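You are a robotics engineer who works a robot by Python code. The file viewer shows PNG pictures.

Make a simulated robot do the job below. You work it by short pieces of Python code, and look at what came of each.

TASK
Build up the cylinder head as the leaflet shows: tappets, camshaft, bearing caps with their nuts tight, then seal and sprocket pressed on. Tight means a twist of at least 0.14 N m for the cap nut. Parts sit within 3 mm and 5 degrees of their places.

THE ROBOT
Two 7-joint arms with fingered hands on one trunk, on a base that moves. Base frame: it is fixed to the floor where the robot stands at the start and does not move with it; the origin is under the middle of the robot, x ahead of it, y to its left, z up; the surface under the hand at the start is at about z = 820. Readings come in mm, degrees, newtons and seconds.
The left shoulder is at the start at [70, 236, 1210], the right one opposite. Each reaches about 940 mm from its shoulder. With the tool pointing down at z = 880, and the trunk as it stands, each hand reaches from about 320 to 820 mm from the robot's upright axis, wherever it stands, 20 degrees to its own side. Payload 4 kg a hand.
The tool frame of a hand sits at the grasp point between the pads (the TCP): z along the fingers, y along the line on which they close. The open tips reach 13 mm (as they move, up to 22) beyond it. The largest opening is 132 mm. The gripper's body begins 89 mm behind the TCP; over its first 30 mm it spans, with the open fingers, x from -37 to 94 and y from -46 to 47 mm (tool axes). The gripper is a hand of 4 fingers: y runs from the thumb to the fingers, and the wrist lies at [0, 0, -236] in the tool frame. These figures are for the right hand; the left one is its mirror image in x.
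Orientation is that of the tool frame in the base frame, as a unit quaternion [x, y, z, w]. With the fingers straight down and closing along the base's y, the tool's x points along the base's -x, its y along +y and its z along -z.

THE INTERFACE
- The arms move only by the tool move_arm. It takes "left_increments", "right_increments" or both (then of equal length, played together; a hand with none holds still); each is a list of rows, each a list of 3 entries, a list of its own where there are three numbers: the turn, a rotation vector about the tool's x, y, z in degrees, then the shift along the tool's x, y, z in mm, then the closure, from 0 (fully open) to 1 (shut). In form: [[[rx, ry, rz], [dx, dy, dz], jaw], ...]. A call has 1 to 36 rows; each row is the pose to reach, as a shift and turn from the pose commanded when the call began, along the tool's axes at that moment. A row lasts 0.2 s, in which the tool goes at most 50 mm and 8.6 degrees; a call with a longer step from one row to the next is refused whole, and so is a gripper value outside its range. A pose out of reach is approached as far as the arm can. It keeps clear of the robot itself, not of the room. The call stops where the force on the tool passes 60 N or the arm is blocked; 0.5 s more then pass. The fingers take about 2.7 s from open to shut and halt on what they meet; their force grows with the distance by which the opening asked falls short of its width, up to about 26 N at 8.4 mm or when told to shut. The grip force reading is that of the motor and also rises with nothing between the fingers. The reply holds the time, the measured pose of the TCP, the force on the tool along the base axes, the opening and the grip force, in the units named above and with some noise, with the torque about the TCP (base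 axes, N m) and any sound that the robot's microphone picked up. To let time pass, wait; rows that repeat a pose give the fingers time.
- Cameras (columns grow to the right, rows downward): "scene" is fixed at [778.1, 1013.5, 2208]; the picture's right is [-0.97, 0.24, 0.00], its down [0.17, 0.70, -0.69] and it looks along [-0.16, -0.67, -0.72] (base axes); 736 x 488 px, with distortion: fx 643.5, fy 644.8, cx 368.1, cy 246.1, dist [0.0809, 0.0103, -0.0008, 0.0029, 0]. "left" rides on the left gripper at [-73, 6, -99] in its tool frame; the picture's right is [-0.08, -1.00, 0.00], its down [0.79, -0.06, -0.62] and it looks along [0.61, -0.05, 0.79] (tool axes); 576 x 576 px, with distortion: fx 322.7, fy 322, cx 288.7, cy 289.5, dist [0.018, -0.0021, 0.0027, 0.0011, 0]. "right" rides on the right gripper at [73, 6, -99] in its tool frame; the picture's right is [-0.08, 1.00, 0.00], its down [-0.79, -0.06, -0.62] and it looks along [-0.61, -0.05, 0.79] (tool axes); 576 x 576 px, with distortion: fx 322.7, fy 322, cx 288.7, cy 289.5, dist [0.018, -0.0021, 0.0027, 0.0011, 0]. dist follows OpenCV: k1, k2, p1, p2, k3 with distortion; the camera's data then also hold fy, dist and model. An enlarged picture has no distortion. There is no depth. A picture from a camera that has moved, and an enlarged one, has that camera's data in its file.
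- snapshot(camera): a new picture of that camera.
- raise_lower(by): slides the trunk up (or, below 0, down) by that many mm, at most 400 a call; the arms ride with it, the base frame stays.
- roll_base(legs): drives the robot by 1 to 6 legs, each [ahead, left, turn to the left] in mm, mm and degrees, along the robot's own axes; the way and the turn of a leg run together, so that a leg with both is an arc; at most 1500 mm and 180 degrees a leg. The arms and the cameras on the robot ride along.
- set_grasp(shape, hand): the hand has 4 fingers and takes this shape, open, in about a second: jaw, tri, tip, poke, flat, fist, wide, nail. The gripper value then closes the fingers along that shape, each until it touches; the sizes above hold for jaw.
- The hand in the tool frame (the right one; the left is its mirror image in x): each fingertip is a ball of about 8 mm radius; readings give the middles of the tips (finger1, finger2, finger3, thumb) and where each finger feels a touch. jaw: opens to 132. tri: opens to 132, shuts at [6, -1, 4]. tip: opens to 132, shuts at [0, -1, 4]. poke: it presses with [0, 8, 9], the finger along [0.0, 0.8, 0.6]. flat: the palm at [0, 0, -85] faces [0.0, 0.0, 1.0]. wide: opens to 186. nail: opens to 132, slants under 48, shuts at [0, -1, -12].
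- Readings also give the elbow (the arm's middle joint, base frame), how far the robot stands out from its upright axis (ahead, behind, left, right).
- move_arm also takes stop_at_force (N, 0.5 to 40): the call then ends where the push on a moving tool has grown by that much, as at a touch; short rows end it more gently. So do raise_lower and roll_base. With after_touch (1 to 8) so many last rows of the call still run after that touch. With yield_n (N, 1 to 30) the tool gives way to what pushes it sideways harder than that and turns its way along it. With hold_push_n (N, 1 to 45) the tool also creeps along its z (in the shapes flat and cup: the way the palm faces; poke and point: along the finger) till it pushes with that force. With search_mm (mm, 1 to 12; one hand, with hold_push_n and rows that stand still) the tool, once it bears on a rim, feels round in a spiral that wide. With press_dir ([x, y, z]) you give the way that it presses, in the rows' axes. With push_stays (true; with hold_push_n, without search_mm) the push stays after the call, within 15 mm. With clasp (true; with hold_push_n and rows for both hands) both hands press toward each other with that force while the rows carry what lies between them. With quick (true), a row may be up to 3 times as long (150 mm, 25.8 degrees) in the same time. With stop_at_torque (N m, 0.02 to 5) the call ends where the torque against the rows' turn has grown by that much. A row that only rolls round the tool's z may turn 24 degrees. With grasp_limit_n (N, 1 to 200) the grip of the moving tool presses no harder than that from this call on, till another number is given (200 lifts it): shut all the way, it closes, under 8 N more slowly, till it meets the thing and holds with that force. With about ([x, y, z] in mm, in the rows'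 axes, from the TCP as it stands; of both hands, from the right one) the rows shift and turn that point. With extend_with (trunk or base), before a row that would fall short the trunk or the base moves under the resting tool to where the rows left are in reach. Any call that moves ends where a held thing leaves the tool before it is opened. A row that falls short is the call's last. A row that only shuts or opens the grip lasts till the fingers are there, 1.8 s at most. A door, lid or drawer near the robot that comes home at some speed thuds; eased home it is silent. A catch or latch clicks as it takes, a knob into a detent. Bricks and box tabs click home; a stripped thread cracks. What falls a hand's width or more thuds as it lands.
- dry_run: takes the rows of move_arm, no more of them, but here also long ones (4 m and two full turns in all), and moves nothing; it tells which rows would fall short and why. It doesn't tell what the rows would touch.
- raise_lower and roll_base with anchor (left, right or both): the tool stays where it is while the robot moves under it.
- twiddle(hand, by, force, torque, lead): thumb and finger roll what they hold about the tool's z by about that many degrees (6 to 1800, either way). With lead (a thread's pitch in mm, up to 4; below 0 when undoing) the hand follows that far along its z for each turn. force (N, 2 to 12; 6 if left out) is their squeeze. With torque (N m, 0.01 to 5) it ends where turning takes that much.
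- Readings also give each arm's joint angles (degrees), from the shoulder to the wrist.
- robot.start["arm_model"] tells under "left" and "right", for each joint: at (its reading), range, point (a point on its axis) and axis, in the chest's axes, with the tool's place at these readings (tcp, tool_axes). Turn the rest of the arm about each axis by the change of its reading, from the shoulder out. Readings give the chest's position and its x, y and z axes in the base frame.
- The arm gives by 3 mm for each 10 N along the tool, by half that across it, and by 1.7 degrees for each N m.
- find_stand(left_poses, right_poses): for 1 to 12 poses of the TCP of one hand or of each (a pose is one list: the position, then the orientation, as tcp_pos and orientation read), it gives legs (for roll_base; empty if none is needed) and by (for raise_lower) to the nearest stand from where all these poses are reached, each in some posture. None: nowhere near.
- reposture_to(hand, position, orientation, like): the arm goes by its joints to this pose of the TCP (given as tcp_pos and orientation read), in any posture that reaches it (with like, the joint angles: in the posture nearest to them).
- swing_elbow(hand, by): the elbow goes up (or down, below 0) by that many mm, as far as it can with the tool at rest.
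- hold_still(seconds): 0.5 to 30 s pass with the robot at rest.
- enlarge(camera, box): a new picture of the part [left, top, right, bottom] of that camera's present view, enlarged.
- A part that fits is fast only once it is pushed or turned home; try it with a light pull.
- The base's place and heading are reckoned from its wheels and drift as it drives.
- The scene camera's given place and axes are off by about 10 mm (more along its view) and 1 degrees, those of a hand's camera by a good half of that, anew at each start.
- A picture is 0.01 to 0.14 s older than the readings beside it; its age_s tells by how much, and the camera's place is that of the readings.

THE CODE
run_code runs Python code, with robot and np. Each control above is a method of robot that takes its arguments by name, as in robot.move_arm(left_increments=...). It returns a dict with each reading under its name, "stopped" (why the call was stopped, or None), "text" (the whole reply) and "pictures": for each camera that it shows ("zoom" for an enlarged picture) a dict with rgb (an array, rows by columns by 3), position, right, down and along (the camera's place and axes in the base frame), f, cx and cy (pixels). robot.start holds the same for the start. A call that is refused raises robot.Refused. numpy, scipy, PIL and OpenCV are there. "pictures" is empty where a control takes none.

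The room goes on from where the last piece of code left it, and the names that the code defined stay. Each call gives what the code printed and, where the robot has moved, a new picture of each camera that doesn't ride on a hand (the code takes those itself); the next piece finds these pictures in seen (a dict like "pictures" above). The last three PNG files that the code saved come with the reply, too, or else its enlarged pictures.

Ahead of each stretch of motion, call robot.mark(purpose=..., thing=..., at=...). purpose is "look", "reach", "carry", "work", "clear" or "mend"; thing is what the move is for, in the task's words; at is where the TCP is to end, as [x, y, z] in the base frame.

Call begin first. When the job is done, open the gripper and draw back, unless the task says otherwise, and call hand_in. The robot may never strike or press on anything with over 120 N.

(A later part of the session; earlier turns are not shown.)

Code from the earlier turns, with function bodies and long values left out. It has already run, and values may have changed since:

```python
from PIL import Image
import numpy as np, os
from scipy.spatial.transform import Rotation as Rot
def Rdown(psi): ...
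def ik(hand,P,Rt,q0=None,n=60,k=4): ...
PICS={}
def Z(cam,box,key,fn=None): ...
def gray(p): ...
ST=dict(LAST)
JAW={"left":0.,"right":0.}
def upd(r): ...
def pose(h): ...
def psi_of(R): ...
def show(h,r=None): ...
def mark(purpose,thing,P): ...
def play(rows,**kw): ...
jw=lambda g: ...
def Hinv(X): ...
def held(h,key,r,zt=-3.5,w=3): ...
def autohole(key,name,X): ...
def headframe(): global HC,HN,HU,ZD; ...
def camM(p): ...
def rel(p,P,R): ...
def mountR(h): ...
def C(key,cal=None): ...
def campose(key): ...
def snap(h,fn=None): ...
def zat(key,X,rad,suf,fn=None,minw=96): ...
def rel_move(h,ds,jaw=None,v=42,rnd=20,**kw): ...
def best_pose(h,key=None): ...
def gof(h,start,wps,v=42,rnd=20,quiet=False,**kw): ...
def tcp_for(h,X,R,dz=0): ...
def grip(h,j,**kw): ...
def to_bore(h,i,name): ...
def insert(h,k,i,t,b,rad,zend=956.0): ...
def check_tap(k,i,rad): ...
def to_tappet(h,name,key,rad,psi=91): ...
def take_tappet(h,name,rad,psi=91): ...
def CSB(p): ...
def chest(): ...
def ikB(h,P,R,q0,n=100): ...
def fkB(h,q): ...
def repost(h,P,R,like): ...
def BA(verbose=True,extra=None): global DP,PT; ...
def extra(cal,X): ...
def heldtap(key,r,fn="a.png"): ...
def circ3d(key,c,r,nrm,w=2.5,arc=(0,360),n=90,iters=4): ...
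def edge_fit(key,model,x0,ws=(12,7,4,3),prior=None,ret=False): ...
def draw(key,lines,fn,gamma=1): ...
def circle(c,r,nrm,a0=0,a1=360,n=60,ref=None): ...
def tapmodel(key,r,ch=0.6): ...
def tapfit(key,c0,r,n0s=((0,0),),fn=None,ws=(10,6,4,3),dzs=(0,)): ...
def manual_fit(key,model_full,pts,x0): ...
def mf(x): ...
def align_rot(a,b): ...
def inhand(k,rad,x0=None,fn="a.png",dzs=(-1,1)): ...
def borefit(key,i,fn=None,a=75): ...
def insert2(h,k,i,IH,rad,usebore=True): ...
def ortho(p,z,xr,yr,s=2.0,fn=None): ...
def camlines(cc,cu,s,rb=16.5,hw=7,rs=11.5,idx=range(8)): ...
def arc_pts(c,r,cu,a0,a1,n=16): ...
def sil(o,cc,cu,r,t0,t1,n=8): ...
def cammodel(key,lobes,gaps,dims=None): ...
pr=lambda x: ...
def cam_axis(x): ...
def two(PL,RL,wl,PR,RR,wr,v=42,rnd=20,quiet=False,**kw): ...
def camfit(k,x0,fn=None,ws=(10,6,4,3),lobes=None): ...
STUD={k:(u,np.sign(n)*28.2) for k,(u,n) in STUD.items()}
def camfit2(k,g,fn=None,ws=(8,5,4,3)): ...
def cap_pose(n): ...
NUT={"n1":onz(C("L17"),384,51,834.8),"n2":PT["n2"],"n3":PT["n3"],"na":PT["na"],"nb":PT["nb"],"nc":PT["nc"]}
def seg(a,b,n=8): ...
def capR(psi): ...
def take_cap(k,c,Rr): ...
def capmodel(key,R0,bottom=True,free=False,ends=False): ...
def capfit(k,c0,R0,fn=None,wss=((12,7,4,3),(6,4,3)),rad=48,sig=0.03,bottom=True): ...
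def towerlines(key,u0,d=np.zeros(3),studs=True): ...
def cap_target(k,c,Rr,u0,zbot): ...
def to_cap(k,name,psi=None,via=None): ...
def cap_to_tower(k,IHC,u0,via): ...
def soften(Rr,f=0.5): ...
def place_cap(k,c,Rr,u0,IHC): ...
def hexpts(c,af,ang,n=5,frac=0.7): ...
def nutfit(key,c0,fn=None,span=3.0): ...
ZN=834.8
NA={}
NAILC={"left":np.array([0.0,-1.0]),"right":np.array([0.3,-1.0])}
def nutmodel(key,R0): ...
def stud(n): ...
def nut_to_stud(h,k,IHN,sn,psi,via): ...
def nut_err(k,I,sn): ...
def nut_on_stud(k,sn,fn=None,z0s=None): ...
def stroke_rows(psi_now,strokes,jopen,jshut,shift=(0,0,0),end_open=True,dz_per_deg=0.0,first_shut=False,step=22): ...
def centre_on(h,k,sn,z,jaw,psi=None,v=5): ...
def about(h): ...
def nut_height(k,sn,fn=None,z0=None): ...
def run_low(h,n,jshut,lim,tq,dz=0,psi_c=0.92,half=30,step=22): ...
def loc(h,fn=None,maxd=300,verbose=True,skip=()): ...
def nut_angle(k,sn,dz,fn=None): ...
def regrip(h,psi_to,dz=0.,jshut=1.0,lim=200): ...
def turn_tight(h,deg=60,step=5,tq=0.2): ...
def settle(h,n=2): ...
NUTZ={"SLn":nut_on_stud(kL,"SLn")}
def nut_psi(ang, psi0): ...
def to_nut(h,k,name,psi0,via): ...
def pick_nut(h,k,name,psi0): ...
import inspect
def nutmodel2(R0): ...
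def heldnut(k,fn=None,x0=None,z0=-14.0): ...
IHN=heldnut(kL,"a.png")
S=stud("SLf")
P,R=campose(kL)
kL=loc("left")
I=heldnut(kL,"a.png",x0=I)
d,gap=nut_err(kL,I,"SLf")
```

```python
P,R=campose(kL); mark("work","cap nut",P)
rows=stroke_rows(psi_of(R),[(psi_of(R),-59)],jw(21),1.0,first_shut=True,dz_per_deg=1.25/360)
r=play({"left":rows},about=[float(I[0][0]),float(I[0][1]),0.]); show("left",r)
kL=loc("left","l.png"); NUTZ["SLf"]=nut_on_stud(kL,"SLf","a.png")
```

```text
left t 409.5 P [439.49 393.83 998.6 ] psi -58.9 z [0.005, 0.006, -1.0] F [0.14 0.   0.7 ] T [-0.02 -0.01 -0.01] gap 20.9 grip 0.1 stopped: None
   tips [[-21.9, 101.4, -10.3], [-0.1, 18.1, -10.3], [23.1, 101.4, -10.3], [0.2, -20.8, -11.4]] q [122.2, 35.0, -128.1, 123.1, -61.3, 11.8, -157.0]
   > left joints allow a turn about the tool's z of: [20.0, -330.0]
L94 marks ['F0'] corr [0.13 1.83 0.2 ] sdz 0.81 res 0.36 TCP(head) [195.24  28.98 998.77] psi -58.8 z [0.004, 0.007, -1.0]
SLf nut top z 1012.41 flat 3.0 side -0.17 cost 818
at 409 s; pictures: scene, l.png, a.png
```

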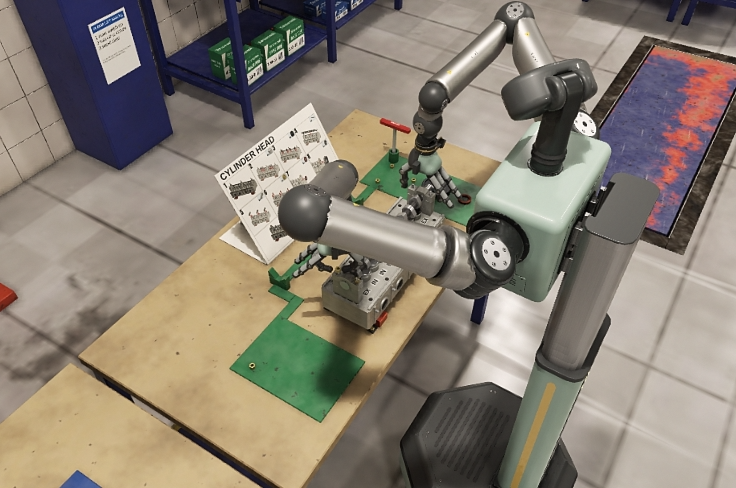

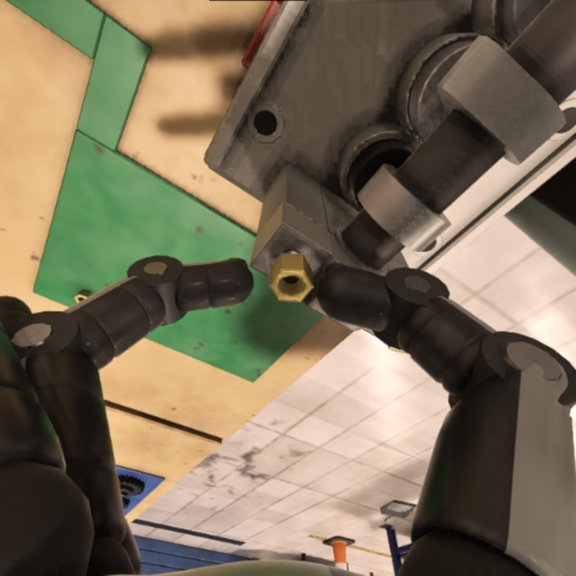

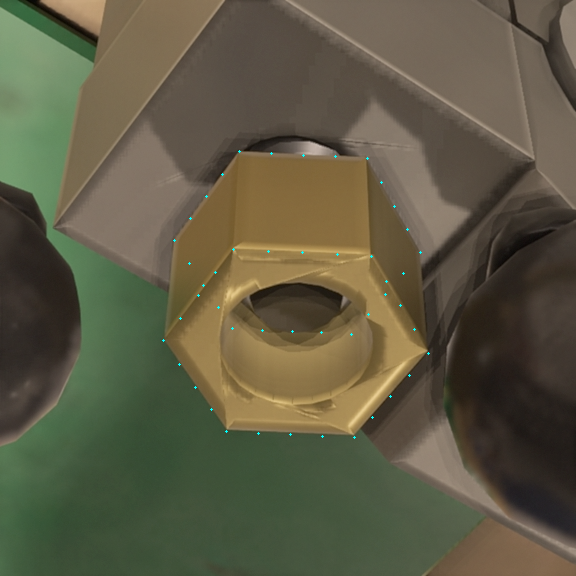

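```python
kL=to_nut("left",kL,"n1",-24,[((455,470,1035),Rdown(-45)),((515,620,950),None)])
show("left")
kk=zat(kL,NUT["n1"],16,"n1",minw=64); c,ang=nutfit(kk,np.r_[NUT["n1"][:2],ZN],"b.png"); Image.fromarray(np.asarray(PICS[kL]["rgb"]).astype(np.uint8)).save("l.png")
```

```text
left t 412.9 P [528.62 645.7  849.3 ] psi -24.4 z [-0.002, -0.002, -1.0] F [-0.06 -0.5   0.9 ] T [-0.04  0.03 -0.01] gap 23.6 grip 0.1 stopped: None
   tips [[-23.3, 102.1, -11.8], [0.7, 20.4, -10.8], [22.8, 99.2, -10.4], [0.2, -22.1, -13.1]] q [100.8, 52.1, -134.4, 83.7, -54.9, 10.2, -172.7]
nut [527.23 646.07 834.8 ] flat normal 36.9 cost 426
at 413 s; pictures: scene, b.png, l.png
```

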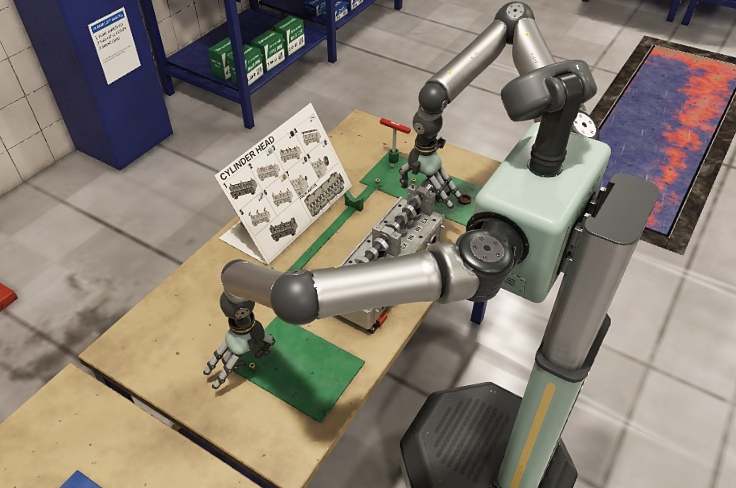

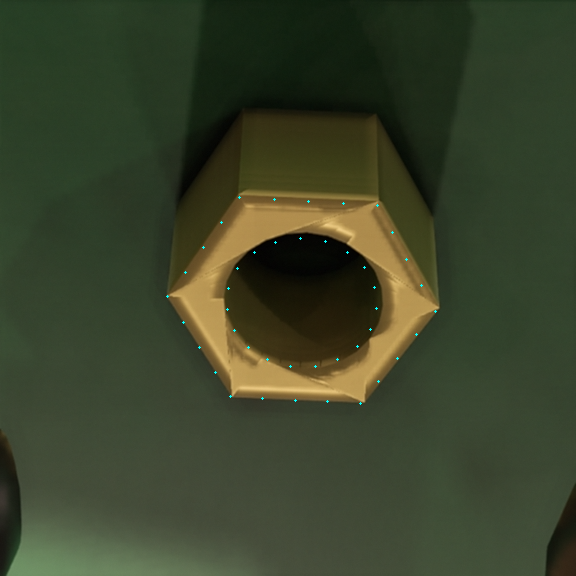

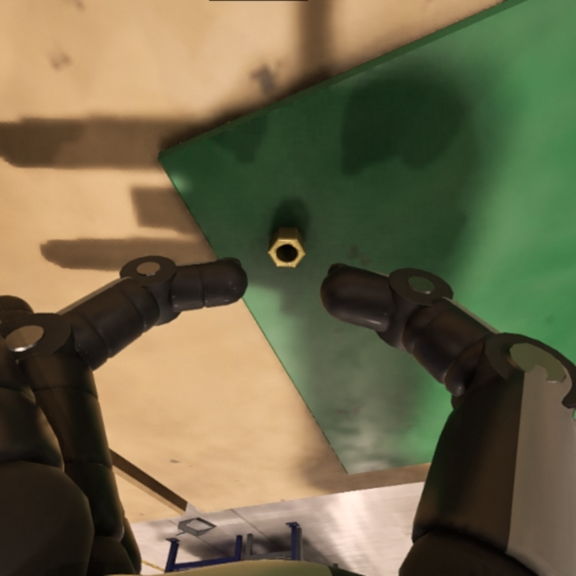

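```python
kL=pick_nut("left",kL,"n1",-24); IHN=heldnut(kL,"a.png"); print(IHN[1])
```

```text
nut [527.23 646.06 834.8 ] flat normal 36.8 cost 431
left t 416.1 P [526.54 647.44 821.  ] psi -23.5 z [-0.004, -0.003, -1.0] F [-0.48 -0.79  3.2 ] T [-0.07 -0.    0.02] gap 15.7 grip 0.0 stopped: None
   tips [[-23.3, 102.1, -11.8], [-0.1, 14.3, -11.1], [22.5, 98.6, -8.7], [0.5, -17.7, -13.0]] q [97.0, 51.1, -134.2, 81.4, -52.1, 9.8, -172.2]
   > left_touch: [-, [0.5, 13.8, -3.8], -, [-0.5, -17.0, -3.5]]
   > left joints allow a turn about the tool's z of: [0.0, -360.0]
left t 417.3 P [526.34 646.37 844.3 ] psi -23.5 z [-0.004, -0.003, -1.0] F [-0.14 -0.    0.4 ] T [ 0.01 -0.03  0.02] gap 9.4 grip 4.6 stopped: None
   tips [[-22.7, 86.9, -1.2], [0.6, 11.4, -11.3], [22.7, 90.2, -2.2], [-0.5, -15.5, -12.4]] q [100.1, 52.4, -133.9, 83.7, -54.9, 9.9, -172.1]
   > left_touch: [-, [0.2, 4.1, -10.6], -, [-0.1, -8.1, -13.0]]
   > left joints allow a turn about the tool's z of: [0.0, -360.0]
nut top(head) [445.85 119.6  858.12] bottom [445.34 119.6  848.14] tilt [-0.02  2.89] q 0.73 tool [ -0.09  -1.39 -12.98] det 1.0
[[-1.    0.01  0.02]
 [ 0.01  1.    0.04]
 [-0.02  0.04 -1.  ]]
at 417 s; pictures: scene, b.png, a.png
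```

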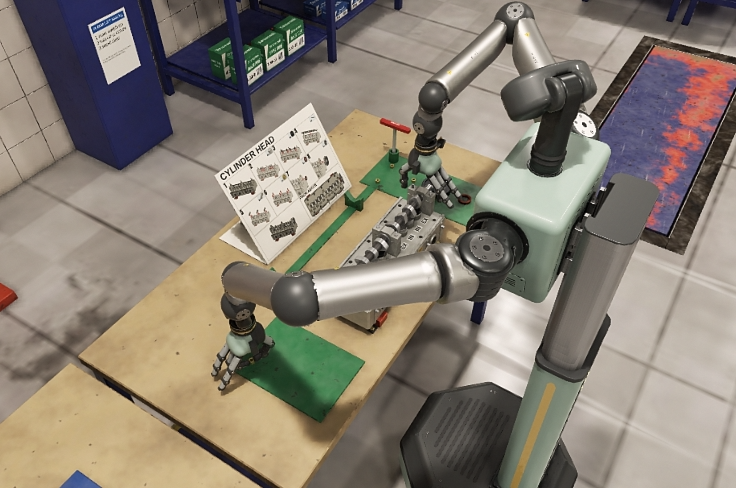

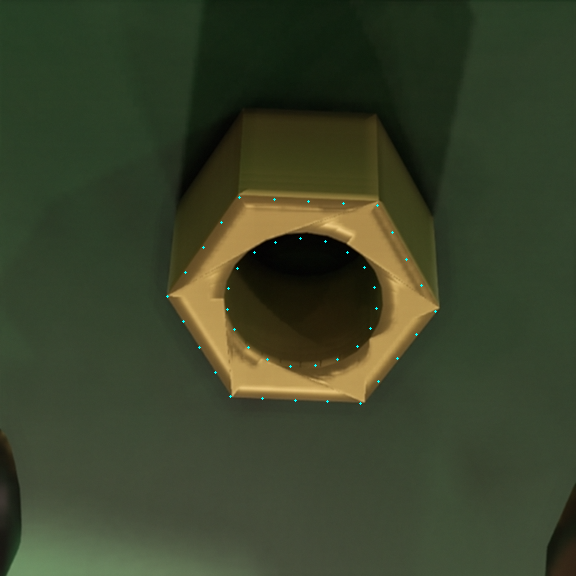

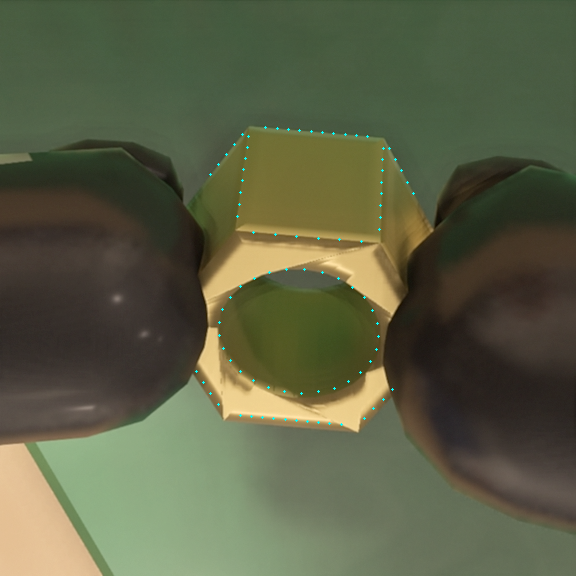

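```python
def heldnut(k,fn=None,x0=None,z0=-14.7,sz=0.15):
    h=PICS[k]["cam"]; P,R=campose(k); s=-1 if h=="left" else 1
    R0=np.array([s*R[:,0],-s*R[:,1],-R[:,2]]).T if x0 is None else R@x0[1]
    c0=P+R@(np.r_[NAILC[h],z0] if x0 is None else x0[0])
    kk=zat(k,c0-5*R0[:,2],16,"n",minw=64); m=nutmodel2(R0); out=[]
    def prior(x): return np.r_[x[3:5]/0.08,((R.T@(x[:3]-P))[2]-(R.T@(c0-P))[2])/sz*np.ones(4)]
    for w in ((32,20,12,8),(16,10,8)):
        for d in ([(0,0)] if x0 is not None else [(0,0),(1,0),(-1,0),(0,.8),(0,-.8),(2,0),(-2,0)]):
            out.append(edge_fit(kk,m,np.r_[c0+R@np.r_[d,0],0,0,0],ws=w,prior=prior))
    x,q=max(out,key=lambda t:t[1]); x,q=edge_fit(kk,m,x,ws=(5,4),prior=prior); Rr=Rot.from_rotvec(x[3:6]).as_matrix()@R0
    if fn: draw(kk,m(x),fn,.8)
    print("nut top(head)",Hinv(x[:3]),"bottom",Hinv(x[:3]-10*Rr[:,2]),"tilt",np.degrees(Rr[:2,2]),"q %.2f"%q,"tool",R.T@(x[:3]-P))
    return (R.T@(x[:3]-P),R.T@Rr)
IHN=heldnut(kL,"a.png"); print(IHN[1])
for nm,psi in (("SMn",62),("SMn",14),("SMn",75),("SMf",-20),("SMf",-60)):
    T=stud(nm)-[0,0,9]; q,e=ikB("left",T,Rdown(psi),np.array(ST["left_joint angles"]))[:2]; print(nm,psi,np.round(q,1),e)
```

```text
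nut top(head) [445.42 120.67 859.82] bottom [445.03 120.49 849.83] tilt [1.01 2.24] q 0.86 tool [ -1.24  -1.35 -14.68]
[[-1.    0.01  0.  ]
 [ 0.01  1.    0.04]
 [-0.    0.04 -1.  ]]
SMn 62 [ 116.7    6.1 -114.1  117.   -59.7   14.6   -9.5] 2.9340626142865563e-13
SMn 14 [ 116.9    6.1 -114.2  117.   -59.6   14.7  -57.5] 3.531424889793799e-13
SMn 75 [ 116.7    6.1 -114.1  117.   -59.8   14.6    3.5] 2.5723345698902866e-13
SMf -20 [ 115.6    5.9 -116.6  106.8  -60.3   17.8 -101.1] 2.5250894181013716e-13
SMf -60 [ 117.4    5.1 -118.7  107.1  -57.6   18.8 -140.2] 2.861868474957379e-13
at 417 s; pictures: a.png
```

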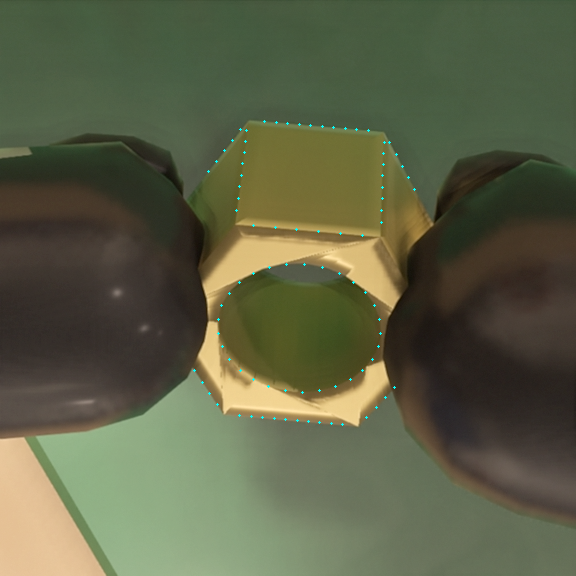

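```python
kL,I=nut_to_stud("left",kL,IHN,"SMn",60,[((515,625,960),Rdown(-5),1),((450,480,1062),Rdown(25),1),((395,270,1060),Rdown(55),1)])
d,gap=nut_err(kL,I,"SMn")
```

```text
left t 422.2 P [ 385.04  197.2  1007.9 ] psi 60.2 z [0.003, 0.0, -1.0] F [ 0.36 -0.49  0.1 ] T [-0.01 -0.02  0.01] gap 8.8 grip 4.8 stopped: None
   tips [[-23.0, 81.6, 1.9], [0.6, 11.4, -11.3], [23.8, 88.3, -0.8], [-0.5, -15.5, -12.4]] q [112.4, 8.7, -107.5, 117.6, -67.6, 13.1, -12.3]
   > left_touch: [-, [0.0, 5.3, -11.6], -, [0.8, -7.8, -13.6]]
   > left joints allow a turn about the tool's z of: [170.0, -180.0]
L97 marks ['N1', 'N2', 'N4', 'F2', 'F3', 'SMf'] corr [-0.37 -0.38  1.21] sdz 0.23 res 0.76 TCP(head) [  -0.09  -29.   1008.15] psi 60.1 z [0.003, 0.001, -1.0]
nut top(head) [   0.45  -27.   1022.84] bottom [   0.26  -26.67 1012.85] tilt [-1.94  1.05] q 0.73 tool [ -1.52  -1.47 -14.68]
err [-1.46 -0.32  0.  ] gap 5.6
at 422 s; pictures: scene, l.png, a.png
```

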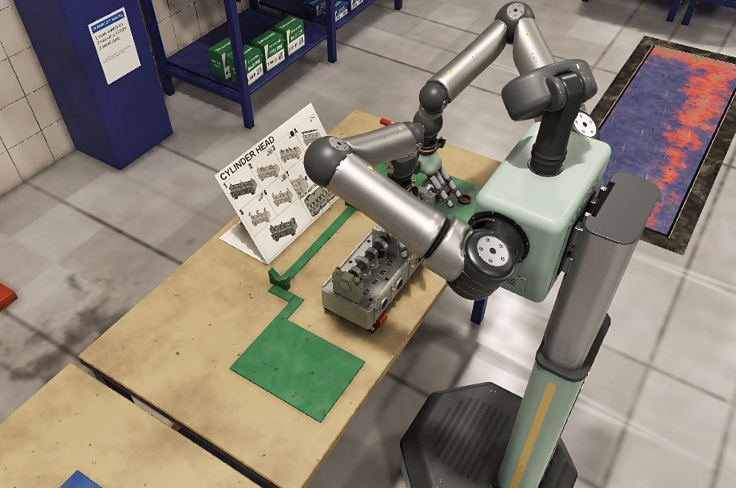

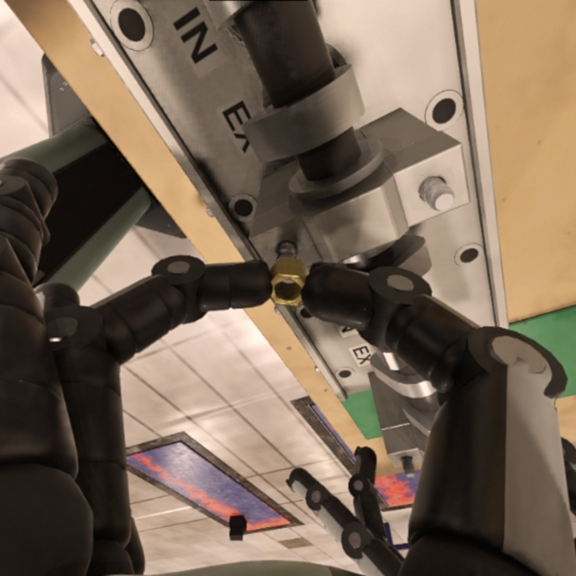

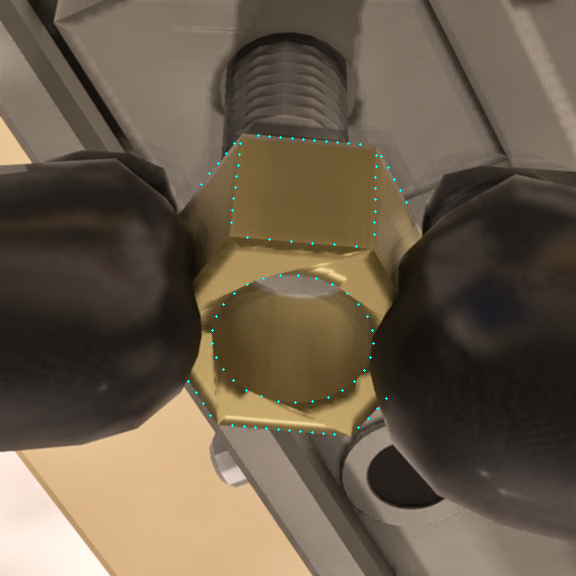

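```python
P,R=campose(kL)
r=gof("left",(P,R),[(P+d+[0,0,-3.5],R,1)],v=4,quiet=True)
kL=loc("left"); I=heldnut(kL,"a.png",x0=I); d,gap=nut_err(kL,I,"SMn")
if np.linalg.norm(d)<0.9:
    P,R=campose(kL)
    r=gof("left",(P,R),[(P+d*0.7+[0,0,-2],R,1),(P+d*0.7+[0,0,-(gap+5.0)],R,1)],v=2.2,rnd=1,stop_at_force=1.5)
    kL=loc("left"); I=heldnut(kL,"b.png",x0=I); d,gap=nut_err(kL,I,"SMn")
```

```text
L98 marks ['N1', 'N2', 'N4', 'F2', 'F3', 'SMf'] corr [-1.11 -0.23  0.09] sdz 0.22 res 0.58 TCP(head) [  -0.95  -29.96 1003.82] psi 60.1 z [0.003, 0.001, -1.0]
nut top(head) [  -0.5   -27.86 1018.49] bottom [  -0.64  -27.55 1008.49] tilt [-1.78  0.8 ] q 0.71 tool [ -1.51  -1.6  -14.66]
err [-0.6  0.6  0. ] gap 1.3
left t 424.8 P [382.84 198.09 998.3 ] psi 60.2 z [0.001, 0.002, -1.0] F [ 0.58 -0.7   0.1 ] T [ 0.01  0.02 -0.01] gap 8.2 grip 5.2 stopped: stopped in row 6 (left hand): the force on the tool changed by as much as was asked; the commanded pose now lies on the row's line, as far along as the tool got
   tips [[-23.0, 81.6, 1.9], [0.6, 11.4, -11.3], [23.8, 88.3, -0.8], [-0.1, -14.5, -12.0]] q [111.4, 8.4, -108.2, 117.5, -67.3, 11.8, -12.3]
   > left_touch: [-, [-0.4, 4.8, -11.1], -, [0.0, -7.6, -11.4]]
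   > left joints allow a turn about the tool's z of: [170.0, -180.0]
   > stopped in row 6 (left hand): the force on the tool changed by as much as was asked; the commanded pose now lies on the row's line, as far along as the tool got
L99 marks ['N1', 'N2', 'N3', 'N4', 'F2', 'F3', 'SMf'] corr [-0.49  0.86  0.49] sdz 0.21 res 1.52 TCP(head) [ -0.27 -30.05 999.04] psi 60.2 z [0.002, 0.004, -1.0]
nut top(head) [   0.34  -27.59 1013.44] bottom [   0.39  -27.6  1003.44] tilt [ 0.03 -0.28] q 0.76 tool [ -1.85  -1.79 -14.38]
err [-0.6  -0.39  0.  ] gap -3.8
at 425 s; pictures: scene, a.png, b.png
```

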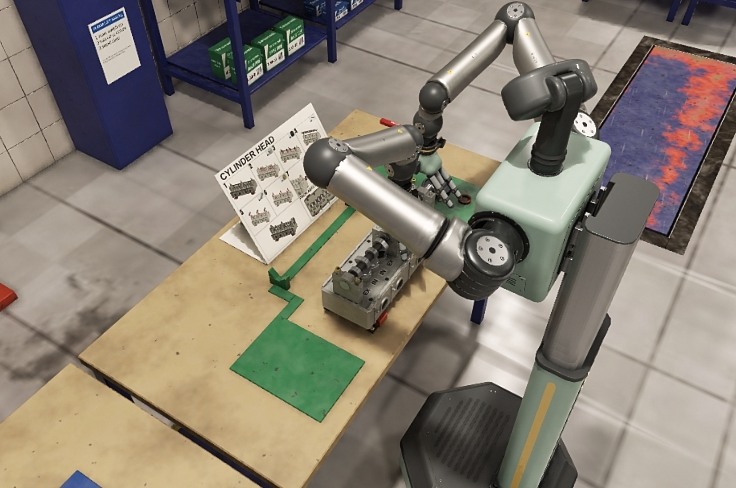

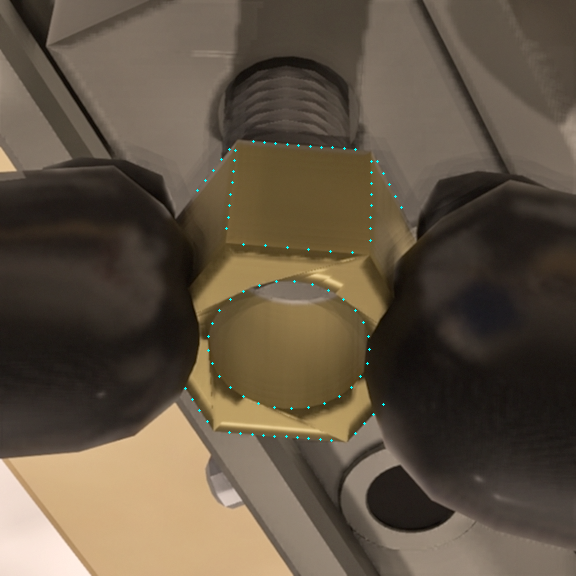

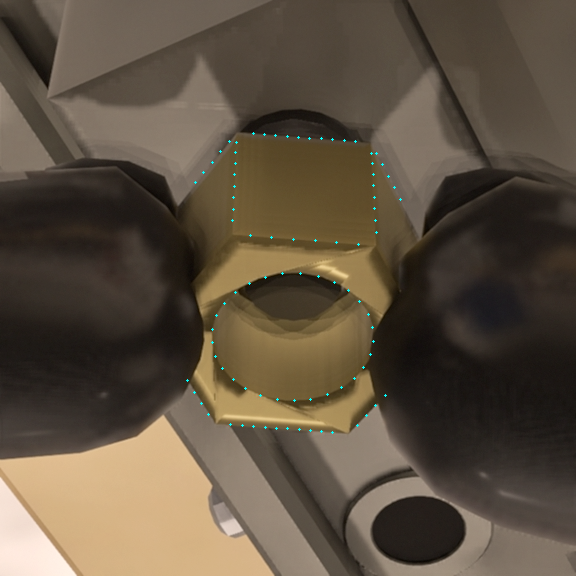

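```python
P,R=campose(kL); mark("work","cap nut",P)
rows=stroke_rows(psi_of(R),[(psi_of(R),20)],jw(21),1.0,first_shut=True,dz_per_deg=1.25/360,step=14)
r=play({"left":rows},about=[float(I[0][0]),float(I[0][1]),0.]); show("left",r)
kL=loc("left","l.png"); NUTZ["SMn"]=nut_on_stud(kL,"SMn","a.png")
```

```text
left t 427.2 P [382.61 199.   997.9 ] psi 20.3 z [-0.002, 0.003, -1.0] F [-0.79  0.77  0.4 ] T [-0.02 -0.01  0.  ] gap 21.4 grip 0.2 stopped: None
   tips [[-22.6, 100.9, -10.7], [0.1, 17.3, -11.3], [22.7, 101.8, -11.8], [-0.5, -20.6, -13.2]] q [113.9, 7.7, -110.7, 118.0, -64.2, 13.0, -51.5]
   > left joints allow a turn about the tool's z of: [130.0, -220.0]
L100 marks ['N1', 'F3', 'SMn'] corr [-0.91 -0.34 -0.29] sdz 0.26 res 0.63 TCP(head) [  2.19 -30.81 998.95] psi 20.3 z [0.001, 0.005, -1.0]
SMn nut top z 1012.32 flat 20.6 side -0.09 cost 970
at 427 s; pictures: scene, l.png, a.png
```

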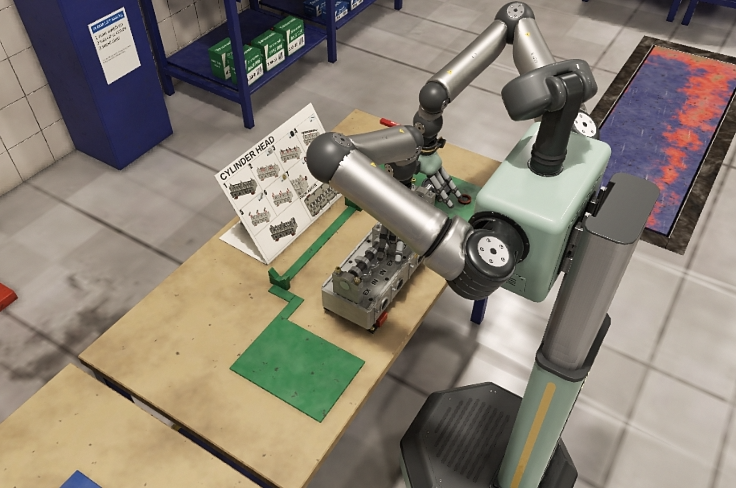

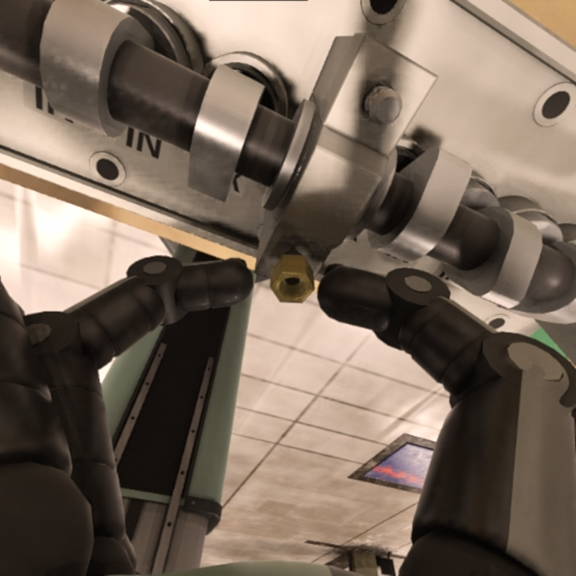

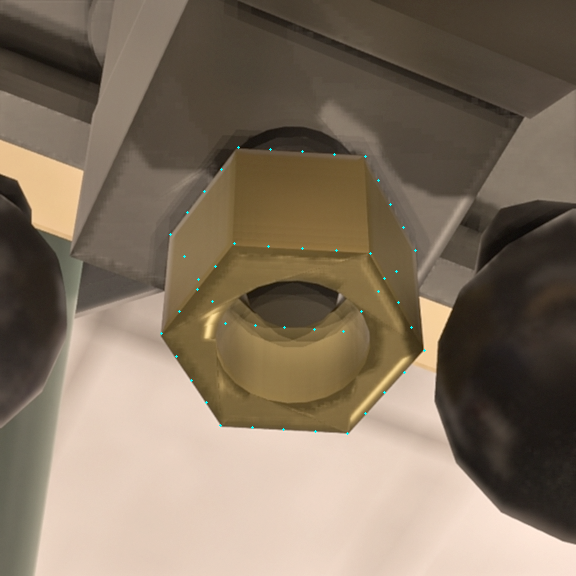

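```python
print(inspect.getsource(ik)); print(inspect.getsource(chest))
AM=robot.start["arm_model"]["right"]; print([j["range"] for j in AM["joints"]] if "joints" in AM else AM)
qR=np.array(ST["right_joint angles"])
for nm in STUD:
    for z in (1140,):
        out=ikB("right",np.r_[stud(nm)[:2],z],Rdown(0),qR); print(nm,z,np.round(out[0],1),"%.2f"%out[1])
print(ST["chest position"] if "chest position" in ST else [k for k in ST])
```

```text
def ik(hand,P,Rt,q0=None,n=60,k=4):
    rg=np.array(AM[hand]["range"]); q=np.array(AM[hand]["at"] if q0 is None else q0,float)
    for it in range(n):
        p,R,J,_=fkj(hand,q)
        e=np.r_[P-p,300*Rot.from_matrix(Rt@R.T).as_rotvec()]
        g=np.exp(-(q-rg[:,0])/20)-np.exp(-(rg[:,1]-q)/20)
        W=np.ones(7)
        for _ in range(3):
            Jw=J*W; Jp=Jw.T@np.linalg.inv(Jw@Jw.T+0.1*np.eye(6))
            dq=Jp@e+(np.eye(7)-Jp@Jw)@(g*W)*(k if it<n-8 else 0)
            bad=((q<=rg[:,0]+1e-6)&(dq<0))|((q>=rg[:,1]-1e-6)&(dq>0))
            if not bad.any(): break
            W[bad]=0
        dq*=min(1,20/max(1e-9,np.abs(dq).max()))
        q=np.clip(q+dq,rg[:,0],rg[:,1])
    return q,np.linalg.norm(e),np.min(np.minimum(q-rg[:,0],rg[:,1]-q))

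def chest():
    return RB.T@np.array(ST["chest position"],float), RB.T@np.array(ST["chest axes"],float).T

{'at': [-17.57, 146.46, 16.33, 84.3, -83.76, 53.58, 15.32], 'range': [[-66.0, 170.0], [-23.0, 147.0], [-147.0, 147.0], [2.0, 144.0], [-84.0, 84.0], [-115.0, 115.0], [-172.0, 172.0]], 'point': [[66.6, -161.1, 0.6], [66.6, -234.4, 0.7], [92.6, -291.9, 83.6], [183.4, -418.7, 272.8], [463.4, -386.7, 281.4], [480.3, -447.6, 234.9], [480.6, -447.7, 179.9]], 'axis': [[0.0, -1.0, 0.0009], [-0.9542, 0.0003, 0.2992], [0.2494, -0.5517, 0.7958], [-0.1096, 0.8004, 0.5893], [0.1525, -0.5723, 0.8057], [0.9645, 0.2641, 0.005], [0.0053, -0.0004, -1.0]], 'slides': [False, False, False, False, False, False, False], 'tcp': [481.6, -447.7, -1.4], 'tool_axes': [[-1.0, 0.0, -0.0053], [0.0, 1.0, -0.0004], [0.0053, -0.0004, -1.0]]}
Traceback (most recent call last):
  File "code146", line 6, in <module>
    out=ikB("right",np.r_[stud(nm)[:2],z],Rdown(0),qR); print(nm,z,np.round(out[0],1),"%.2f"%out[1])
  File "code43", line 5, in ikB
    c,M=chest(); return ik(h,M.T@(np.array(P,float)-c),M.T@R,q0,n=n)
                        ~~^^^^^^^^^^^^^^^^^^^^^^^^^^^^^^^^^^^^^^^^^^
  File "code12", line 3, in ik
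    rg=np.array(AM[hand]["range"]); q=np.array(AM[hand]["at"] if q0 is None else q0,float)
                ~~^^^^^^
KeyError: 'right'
at 427 s; pictures: none, as the robot has not moved
```

```python
AM=robot.start["arm_model"]
for h in("left","right"): print(fkB(h,np.array(ST[h+"_joint angles"]))[0],pose(h)[0])
qR=np.array(ST["right_joint angles"])
for nm in STUD:
    for z in (1140,):
        out=ikB("right",np.r_[stud(nm)[:2],z],Rdown(90),qR); print(nm,z,np.round(out[0],1),"%.2f"%out[1])
print(chest())
```

```text
[379.94 200.44 998.3 ] [382.61 199.   997.9 ]
[412.08   4.76 993.95] [415.27   4.23 994.  ]
SLf 1140 [ 134.3  -19.8 -114.8   77.4  -56.8   48.8   13.4] 0.00
SLn 1140 [ 136.3  -17.1 -108.3   88.   -56.3   44.8   22.3] 0.00
SMf 1140 [ 134.6   11.1 -114.5  108.4  -61.5   36.8    7.8] 0.00
SMn 1140 [ 136.2   13.6 -109.5  118.9  -60.5   35.4   17.6] 0.00
SRf 1140 [ 139.    38.9 -122.6  120.4  -72.3   31.9  -13.8] 0.00
SRn 1140 [ 141.5   44.  -118.8  132.   -73.1   32.4   -5.7] 0.00
(array([  -0.67,  203.16, 1293.3 ]), array([[ 1.  , -0.01,  0.  ],
       [ 0.01,  1.  , -0.  ],
       [-0.  ,  0.  ,  1.  ]]))
at 427 s; pictures: none, as the robot has not moved
```

```python
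def Rtilt(psi,ax,deg): return Rot.from_rotvec(np.radians(deg)*np.array(ax,float)).as_matrix()@Rdown(psi)
RLp=Rtilt(91,(-1,0,0),20); PLp=np.array([414,548,1025.]); print(RLp[:,2], ikB("left",PLp,RLp,np.array(ST["left_joint angles"])))
Rg=Rdown(nut_psi(NA["nc"],8)); T=np.array(NUT["nc"])-Rg@np.r_[NAILC["right"],0]; T[2]=850
print(ikB("right",T,Rg,qR))
mark("reach","cap nut",(T[0],T[1],821))
upd(robot.set_grasp(shape="nail",hand="right")); JAW["right"]=0
PL,RL=campose(kL); PR,RR=pose("right")
wl=[(PL+[0,0,40],RL,jw(24)),((392,300,1068),Rdown(45),0.55),((410,470,1062),Rtilt(80,(-1,0,0),12),0.2),(PLp,RLp,0.1)]
wr=[(PR+[0,0,48],RR,0.1),((480,-110,1030),Rdown(50),0.4),(T+[-8,8,90],Rg,0.72),(T+[0,0,40],Rg,jw(25)),(T,Rg,jw(25))]
r=two(PL,RL,wl,PR,RR,wr,rnd=30)
kR=snap("right","r.png"); kL=snap("left","l.png")
kk=zat(kR,NUT["nc"],16,"nc",minw=64); c,ang=nutfit(kk,np.r_[NUT["nc"][:2],ZN],"b.png")
```

```text
[ 0.   -0.34 -0.94] (array([ 110.46,   78.85, -107.5 ,  116.78,  -77.94,   20.41,  -49.56]), np.float64(2.296230009193631e-13), np.float64(6.063518374638889))
(array([  89.45,   52.25, -114.14,   81.09,  -65.61,    3.34,   22.14]), np.float64(5.2477763432317e-13), np.float64(18.391370430680894))
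left t 432.8 P [ 415.29  547.35 1023.  ] psi 90.6 z [-0.001, -0.343, -0.939] F [ 0.01 -0.57  0.2 ] T [-0.    0.03  0.05] gap 118.0 grip 0.1 stopped: None
   tips [[-23.5, 102.8, -13.3], [-0.8, 68.0, 5.7], [22.5, 103.3, -12.3], [0.1, -69.7, 3.9]] q [121.9, 77.9, -121.6, 117.2, -74.0, 21.4, -49.3]
right t 432.8 P [ 549.42 -191.94  851.  ] psi 8.3 z [0.003, -0.001, -1.0] F [ 0.08 -0.35  0.2 ] T [ 0.01  0.04 -0.01] gap 24.0 grip 0.0 stopped: None
   tips [[23.0, 98.6, -8.5], [-0.1, 20.1, -11.3], [-22.4, 99.4, -8.6], [-0.2, -21.7, -13.3]] q [95.5, 50.8, -124.7, 83.2, -59.9, 6.7, 25.4]
   > left joints allow a turn about the tool's z of: [120.0, -220.0]
   > right joints allow a turn about the tool's z of: [150.0, -200.0]
nut [ 550.29 -193.19  834.8 ] flat normal 6.3 cost 1058
at 433 s; pictures: scene, r.png, l.png, b.png
```

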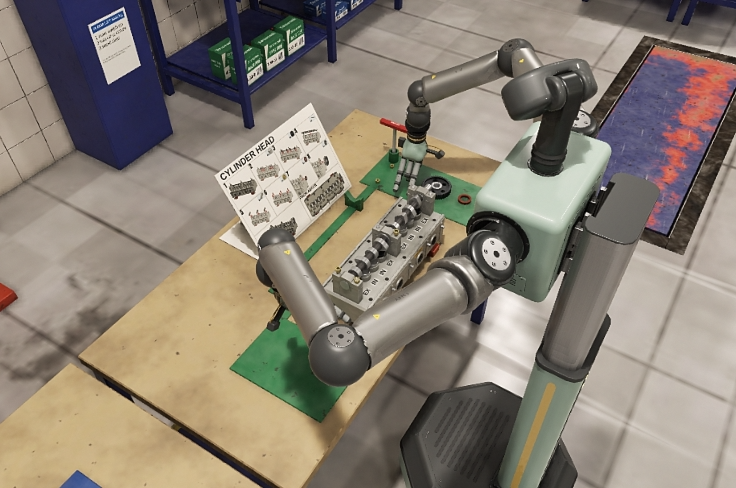

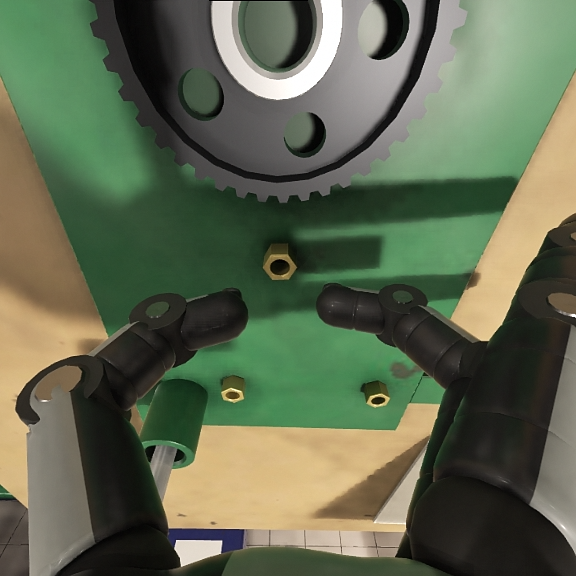

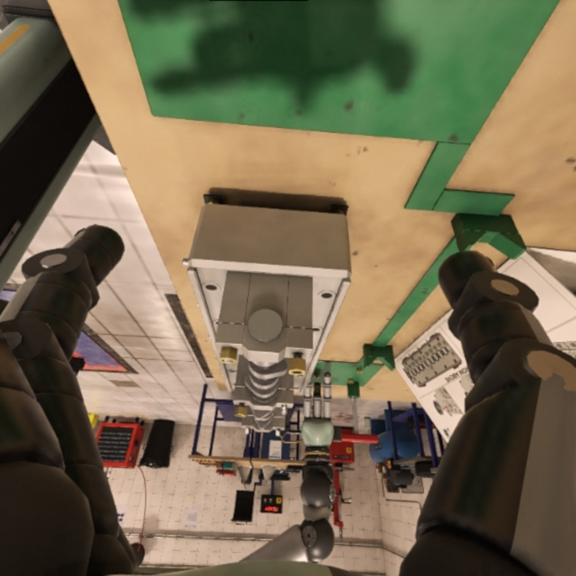

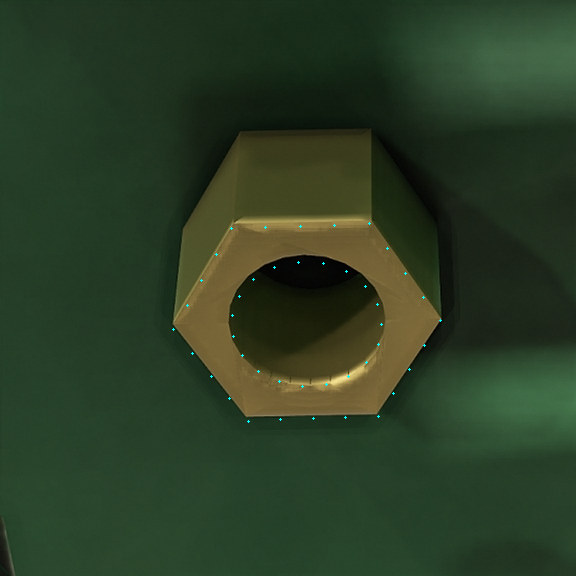

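```python
def nutfit(key,c0,fn=None,span=None):
    o=C(key)["position"]; az=np.degrees(np.arctan2(*(o-c0)[[1,0]])); out=[]
    for a0 in (az-20,az,az+20):
        c,s=np.cos(np.radians(a0)),np.sin(np.radians(a0)); m6=nutmodel2(np.array([[c,-s,0],[s,c,0],[0,0,1.]]))
        m=lambda x,m6=m6: m6(np.r_[x[:2],c0[2],0,0,x[2]])
        for d in [(0,0),(2,0),(-2,0),(0,2),(0,-2),(1.5,1.5),(-1.5,1.5),(1.5,-1.5),(-1.5,-1.5)]:
            x,q=edge_fit(key,m,np.r_[c0[:2]+d,0],ws=(28,16,9,5)); out.append((q,x,a0,m))
    q,x,a0,m=max(out,key=lambda t:t[0]); c=np.r_[x[:2],c0[2]]; ang=(a0+np.degrees(x[2]))%60
    if fn: draw(key,m(x),fn)
    print("nut",c,"flat normal %.1f"%ang,"q %.2f"%q); return c,ang
c,ang=nutfit(kk,np.r_[NUT["nc"][:2],ZN],"b.png"); NUT["nc"],NA["nc"]=c,ang
for nm,fn in(("na","a.png"),("nb",None)):
    k2=zat(kR,NUT[nm],16,nm,minw=64); NUT[nm],NA[nm]=nutfit(k2,np.r_[NUT[nm][:2],ZN],fn)
SPR2=kR; Z("right",[80,0,480,400],kR+"spr",None); Z("right",[170,0,390,220],kR+"hub",None)
Z("right",[110,360,260,510],kR+"hold","c.png")
```

```text
nut [ 549.94 -193.22  834.8 ] flat normal 5.0 q 0.67
nut [ 647.61 -217.32  834.8 ] flat normal 43.0 q 0.56
nut [ 646.74 -126.05  834.8 ] flat normal 26.8 q 0.66
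at 433 s; pictures: b.png, a.png, c.png
```

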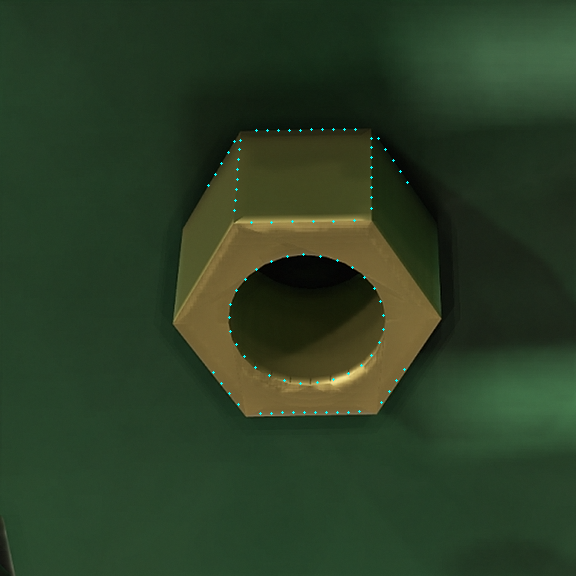

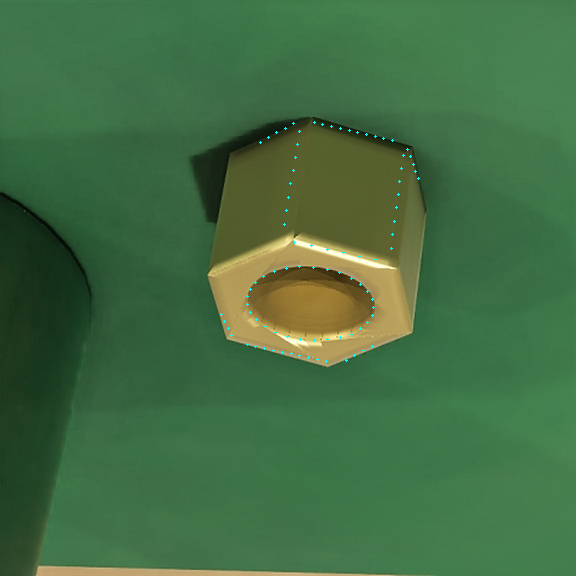

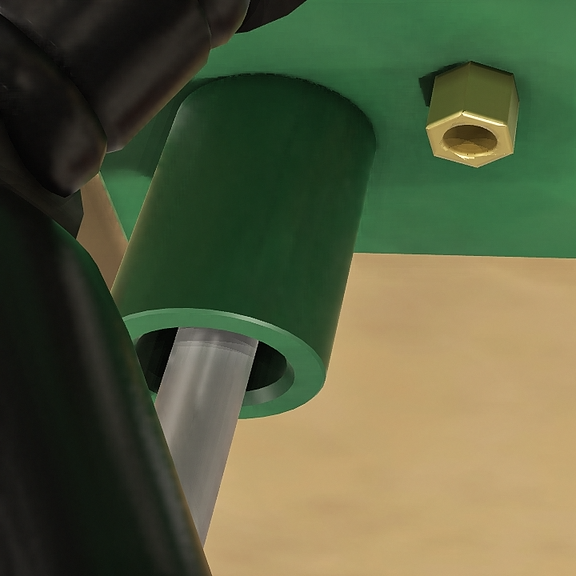

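```python
kR=pick_nut("right",kR,"nc",8); IHN=heldnut(kR,"a.png"); print(IHN[1])
```

```text
nut [ 549.94 -193.23  834.8 ] flat normal 5.0 q 0.66
right t 435.9 P [ 548.53 -194.    821.7 ] psi 4.7 z [-0.002, -0.001, -1.0] F [-0.15  0.42  3.8 ] T [ 0.04  0.01 -0.03] gap 15.8 grip 0.1 stopped: None
   tips [[22.4, 99.5, -9.0], [-0.3, 13.5, -10.9], [-22.4, 99.4, -8.6], [0.5, -16.9, -13.5]] q [91.1, 49.3, -124.0, 79.7, -57.5, 6.4, 28.0]
   > right_touch: [-, [0.3, 13.9, -2.9], -, [0.5, -16.7, -2.8]]
   > right joints allow a turn about the tool's z of: [150.0, -210.0]
right t 437.1 P [ 548.61 -194.49  845.9 ] psi 4.7 z [-0.001, -0.003, -1.0] F [-0.07  0.07 -0.4 ] T [ 0.01  0.03 -0.01] gap 9.4 grip 5.0 stopped: None
   tips [[23.1, 92.0, -2.9], [0.8, 10.6, -11.0], [-22.8, 92.5, -2.5], [0.1, -15.2, -12.8]] q [93.8, 50.7, -123.2, 82.1, -60.4, 6.4, 28.2]
   > right_touch: [-, [-0.4, 5.5, -10.6], -, [0.2, -8.1, -12.9]]
   > right joints allow a turn about the tool's z of: [150.0, -210.0]
nut top(head) [-394.48  127.9   859.81] bottom [-394.74  127.95  849.81] tilt [-0.3  1.5] q 0.89 tool [  0.73  -1.56 -15.77]
[[ 1.   -0.01  0.01]
 [-0.01 -1.    0.03]
 [ 0.01 -0.03 -1.  ]]
at 437 s; pictures: scene, b.png, a.png
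```

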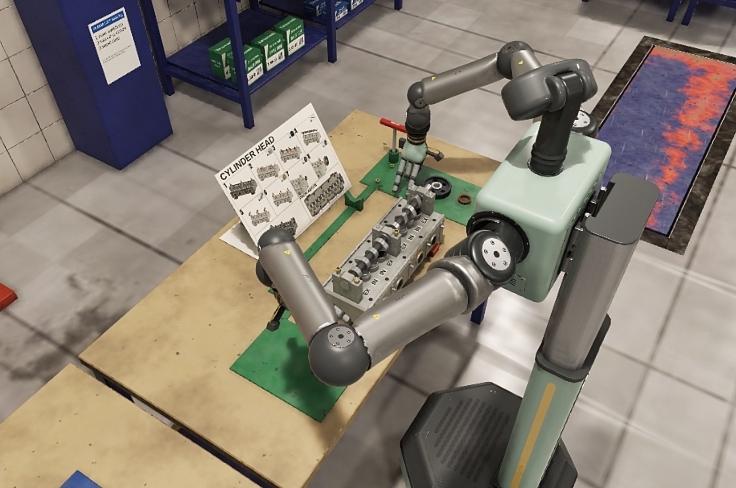

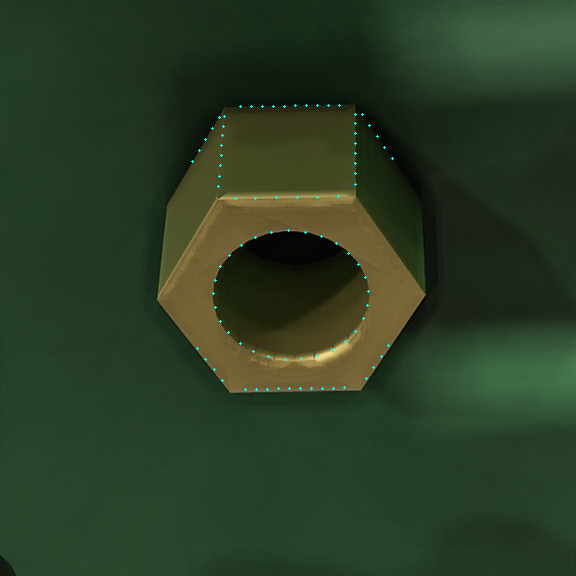

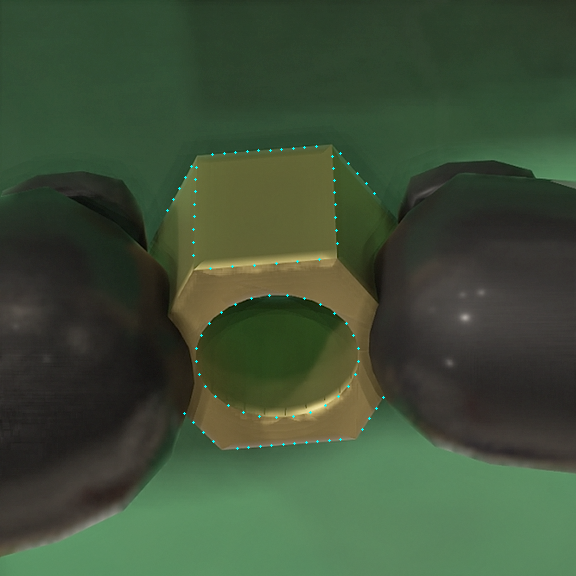

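```python
kR,I=nut_to_stud("right",kR,IHN,"SRn",58,[((535,-180,965),Rdown(18),1),((450,-80,1050),Rdown(45),1)])
d,gap=nut_err(kR,I,"SRn")
```

```text
right t 440.6 P [ 387.38    5.52 1006.5 ] psi 57.8 z [0.001, 0.002, -1.0] F [ 1.76  0.52 -0.8 ] T [0.02 0.02 0.04] gap 9.4 grip 4.3 stopped: None
   tips [[23.1, 92.0, -2.9], [0.8, 10.6, -11.0], [-22.8, 92.5, -2.5], [0.1, -15.2, -12.8]] q [119.1, 44.8, -119.8, 134.5, -69.9, 8.5, 28.7]
   > right_touch: [-, [-0.2, 5.2, -11.1], -, [0.5, -8.2, -12.5]]
   > right joints allow a turn about the tool's z of: [140.0, -200.0]
R37 marks ['N4'] corr [-0.88 -0.07 -0.12] sdz 0.74 res 0.25 TCP(head) [-190.01  -30.   1004.45] psi 57.7 z [-0.001, -0.0, -1.0]
nut top(head) [-191.22  -28.9  1020.22] bottom [-191.34  -28.64 1010.22] tilt [-1.54  0.64] q 0.87 tool [  0.42  -1.57 -15.77]
err [ 0.5  -0.58  0.  ] gap 3.0
at 441 s; pictures: scene, l.png, a.png
```

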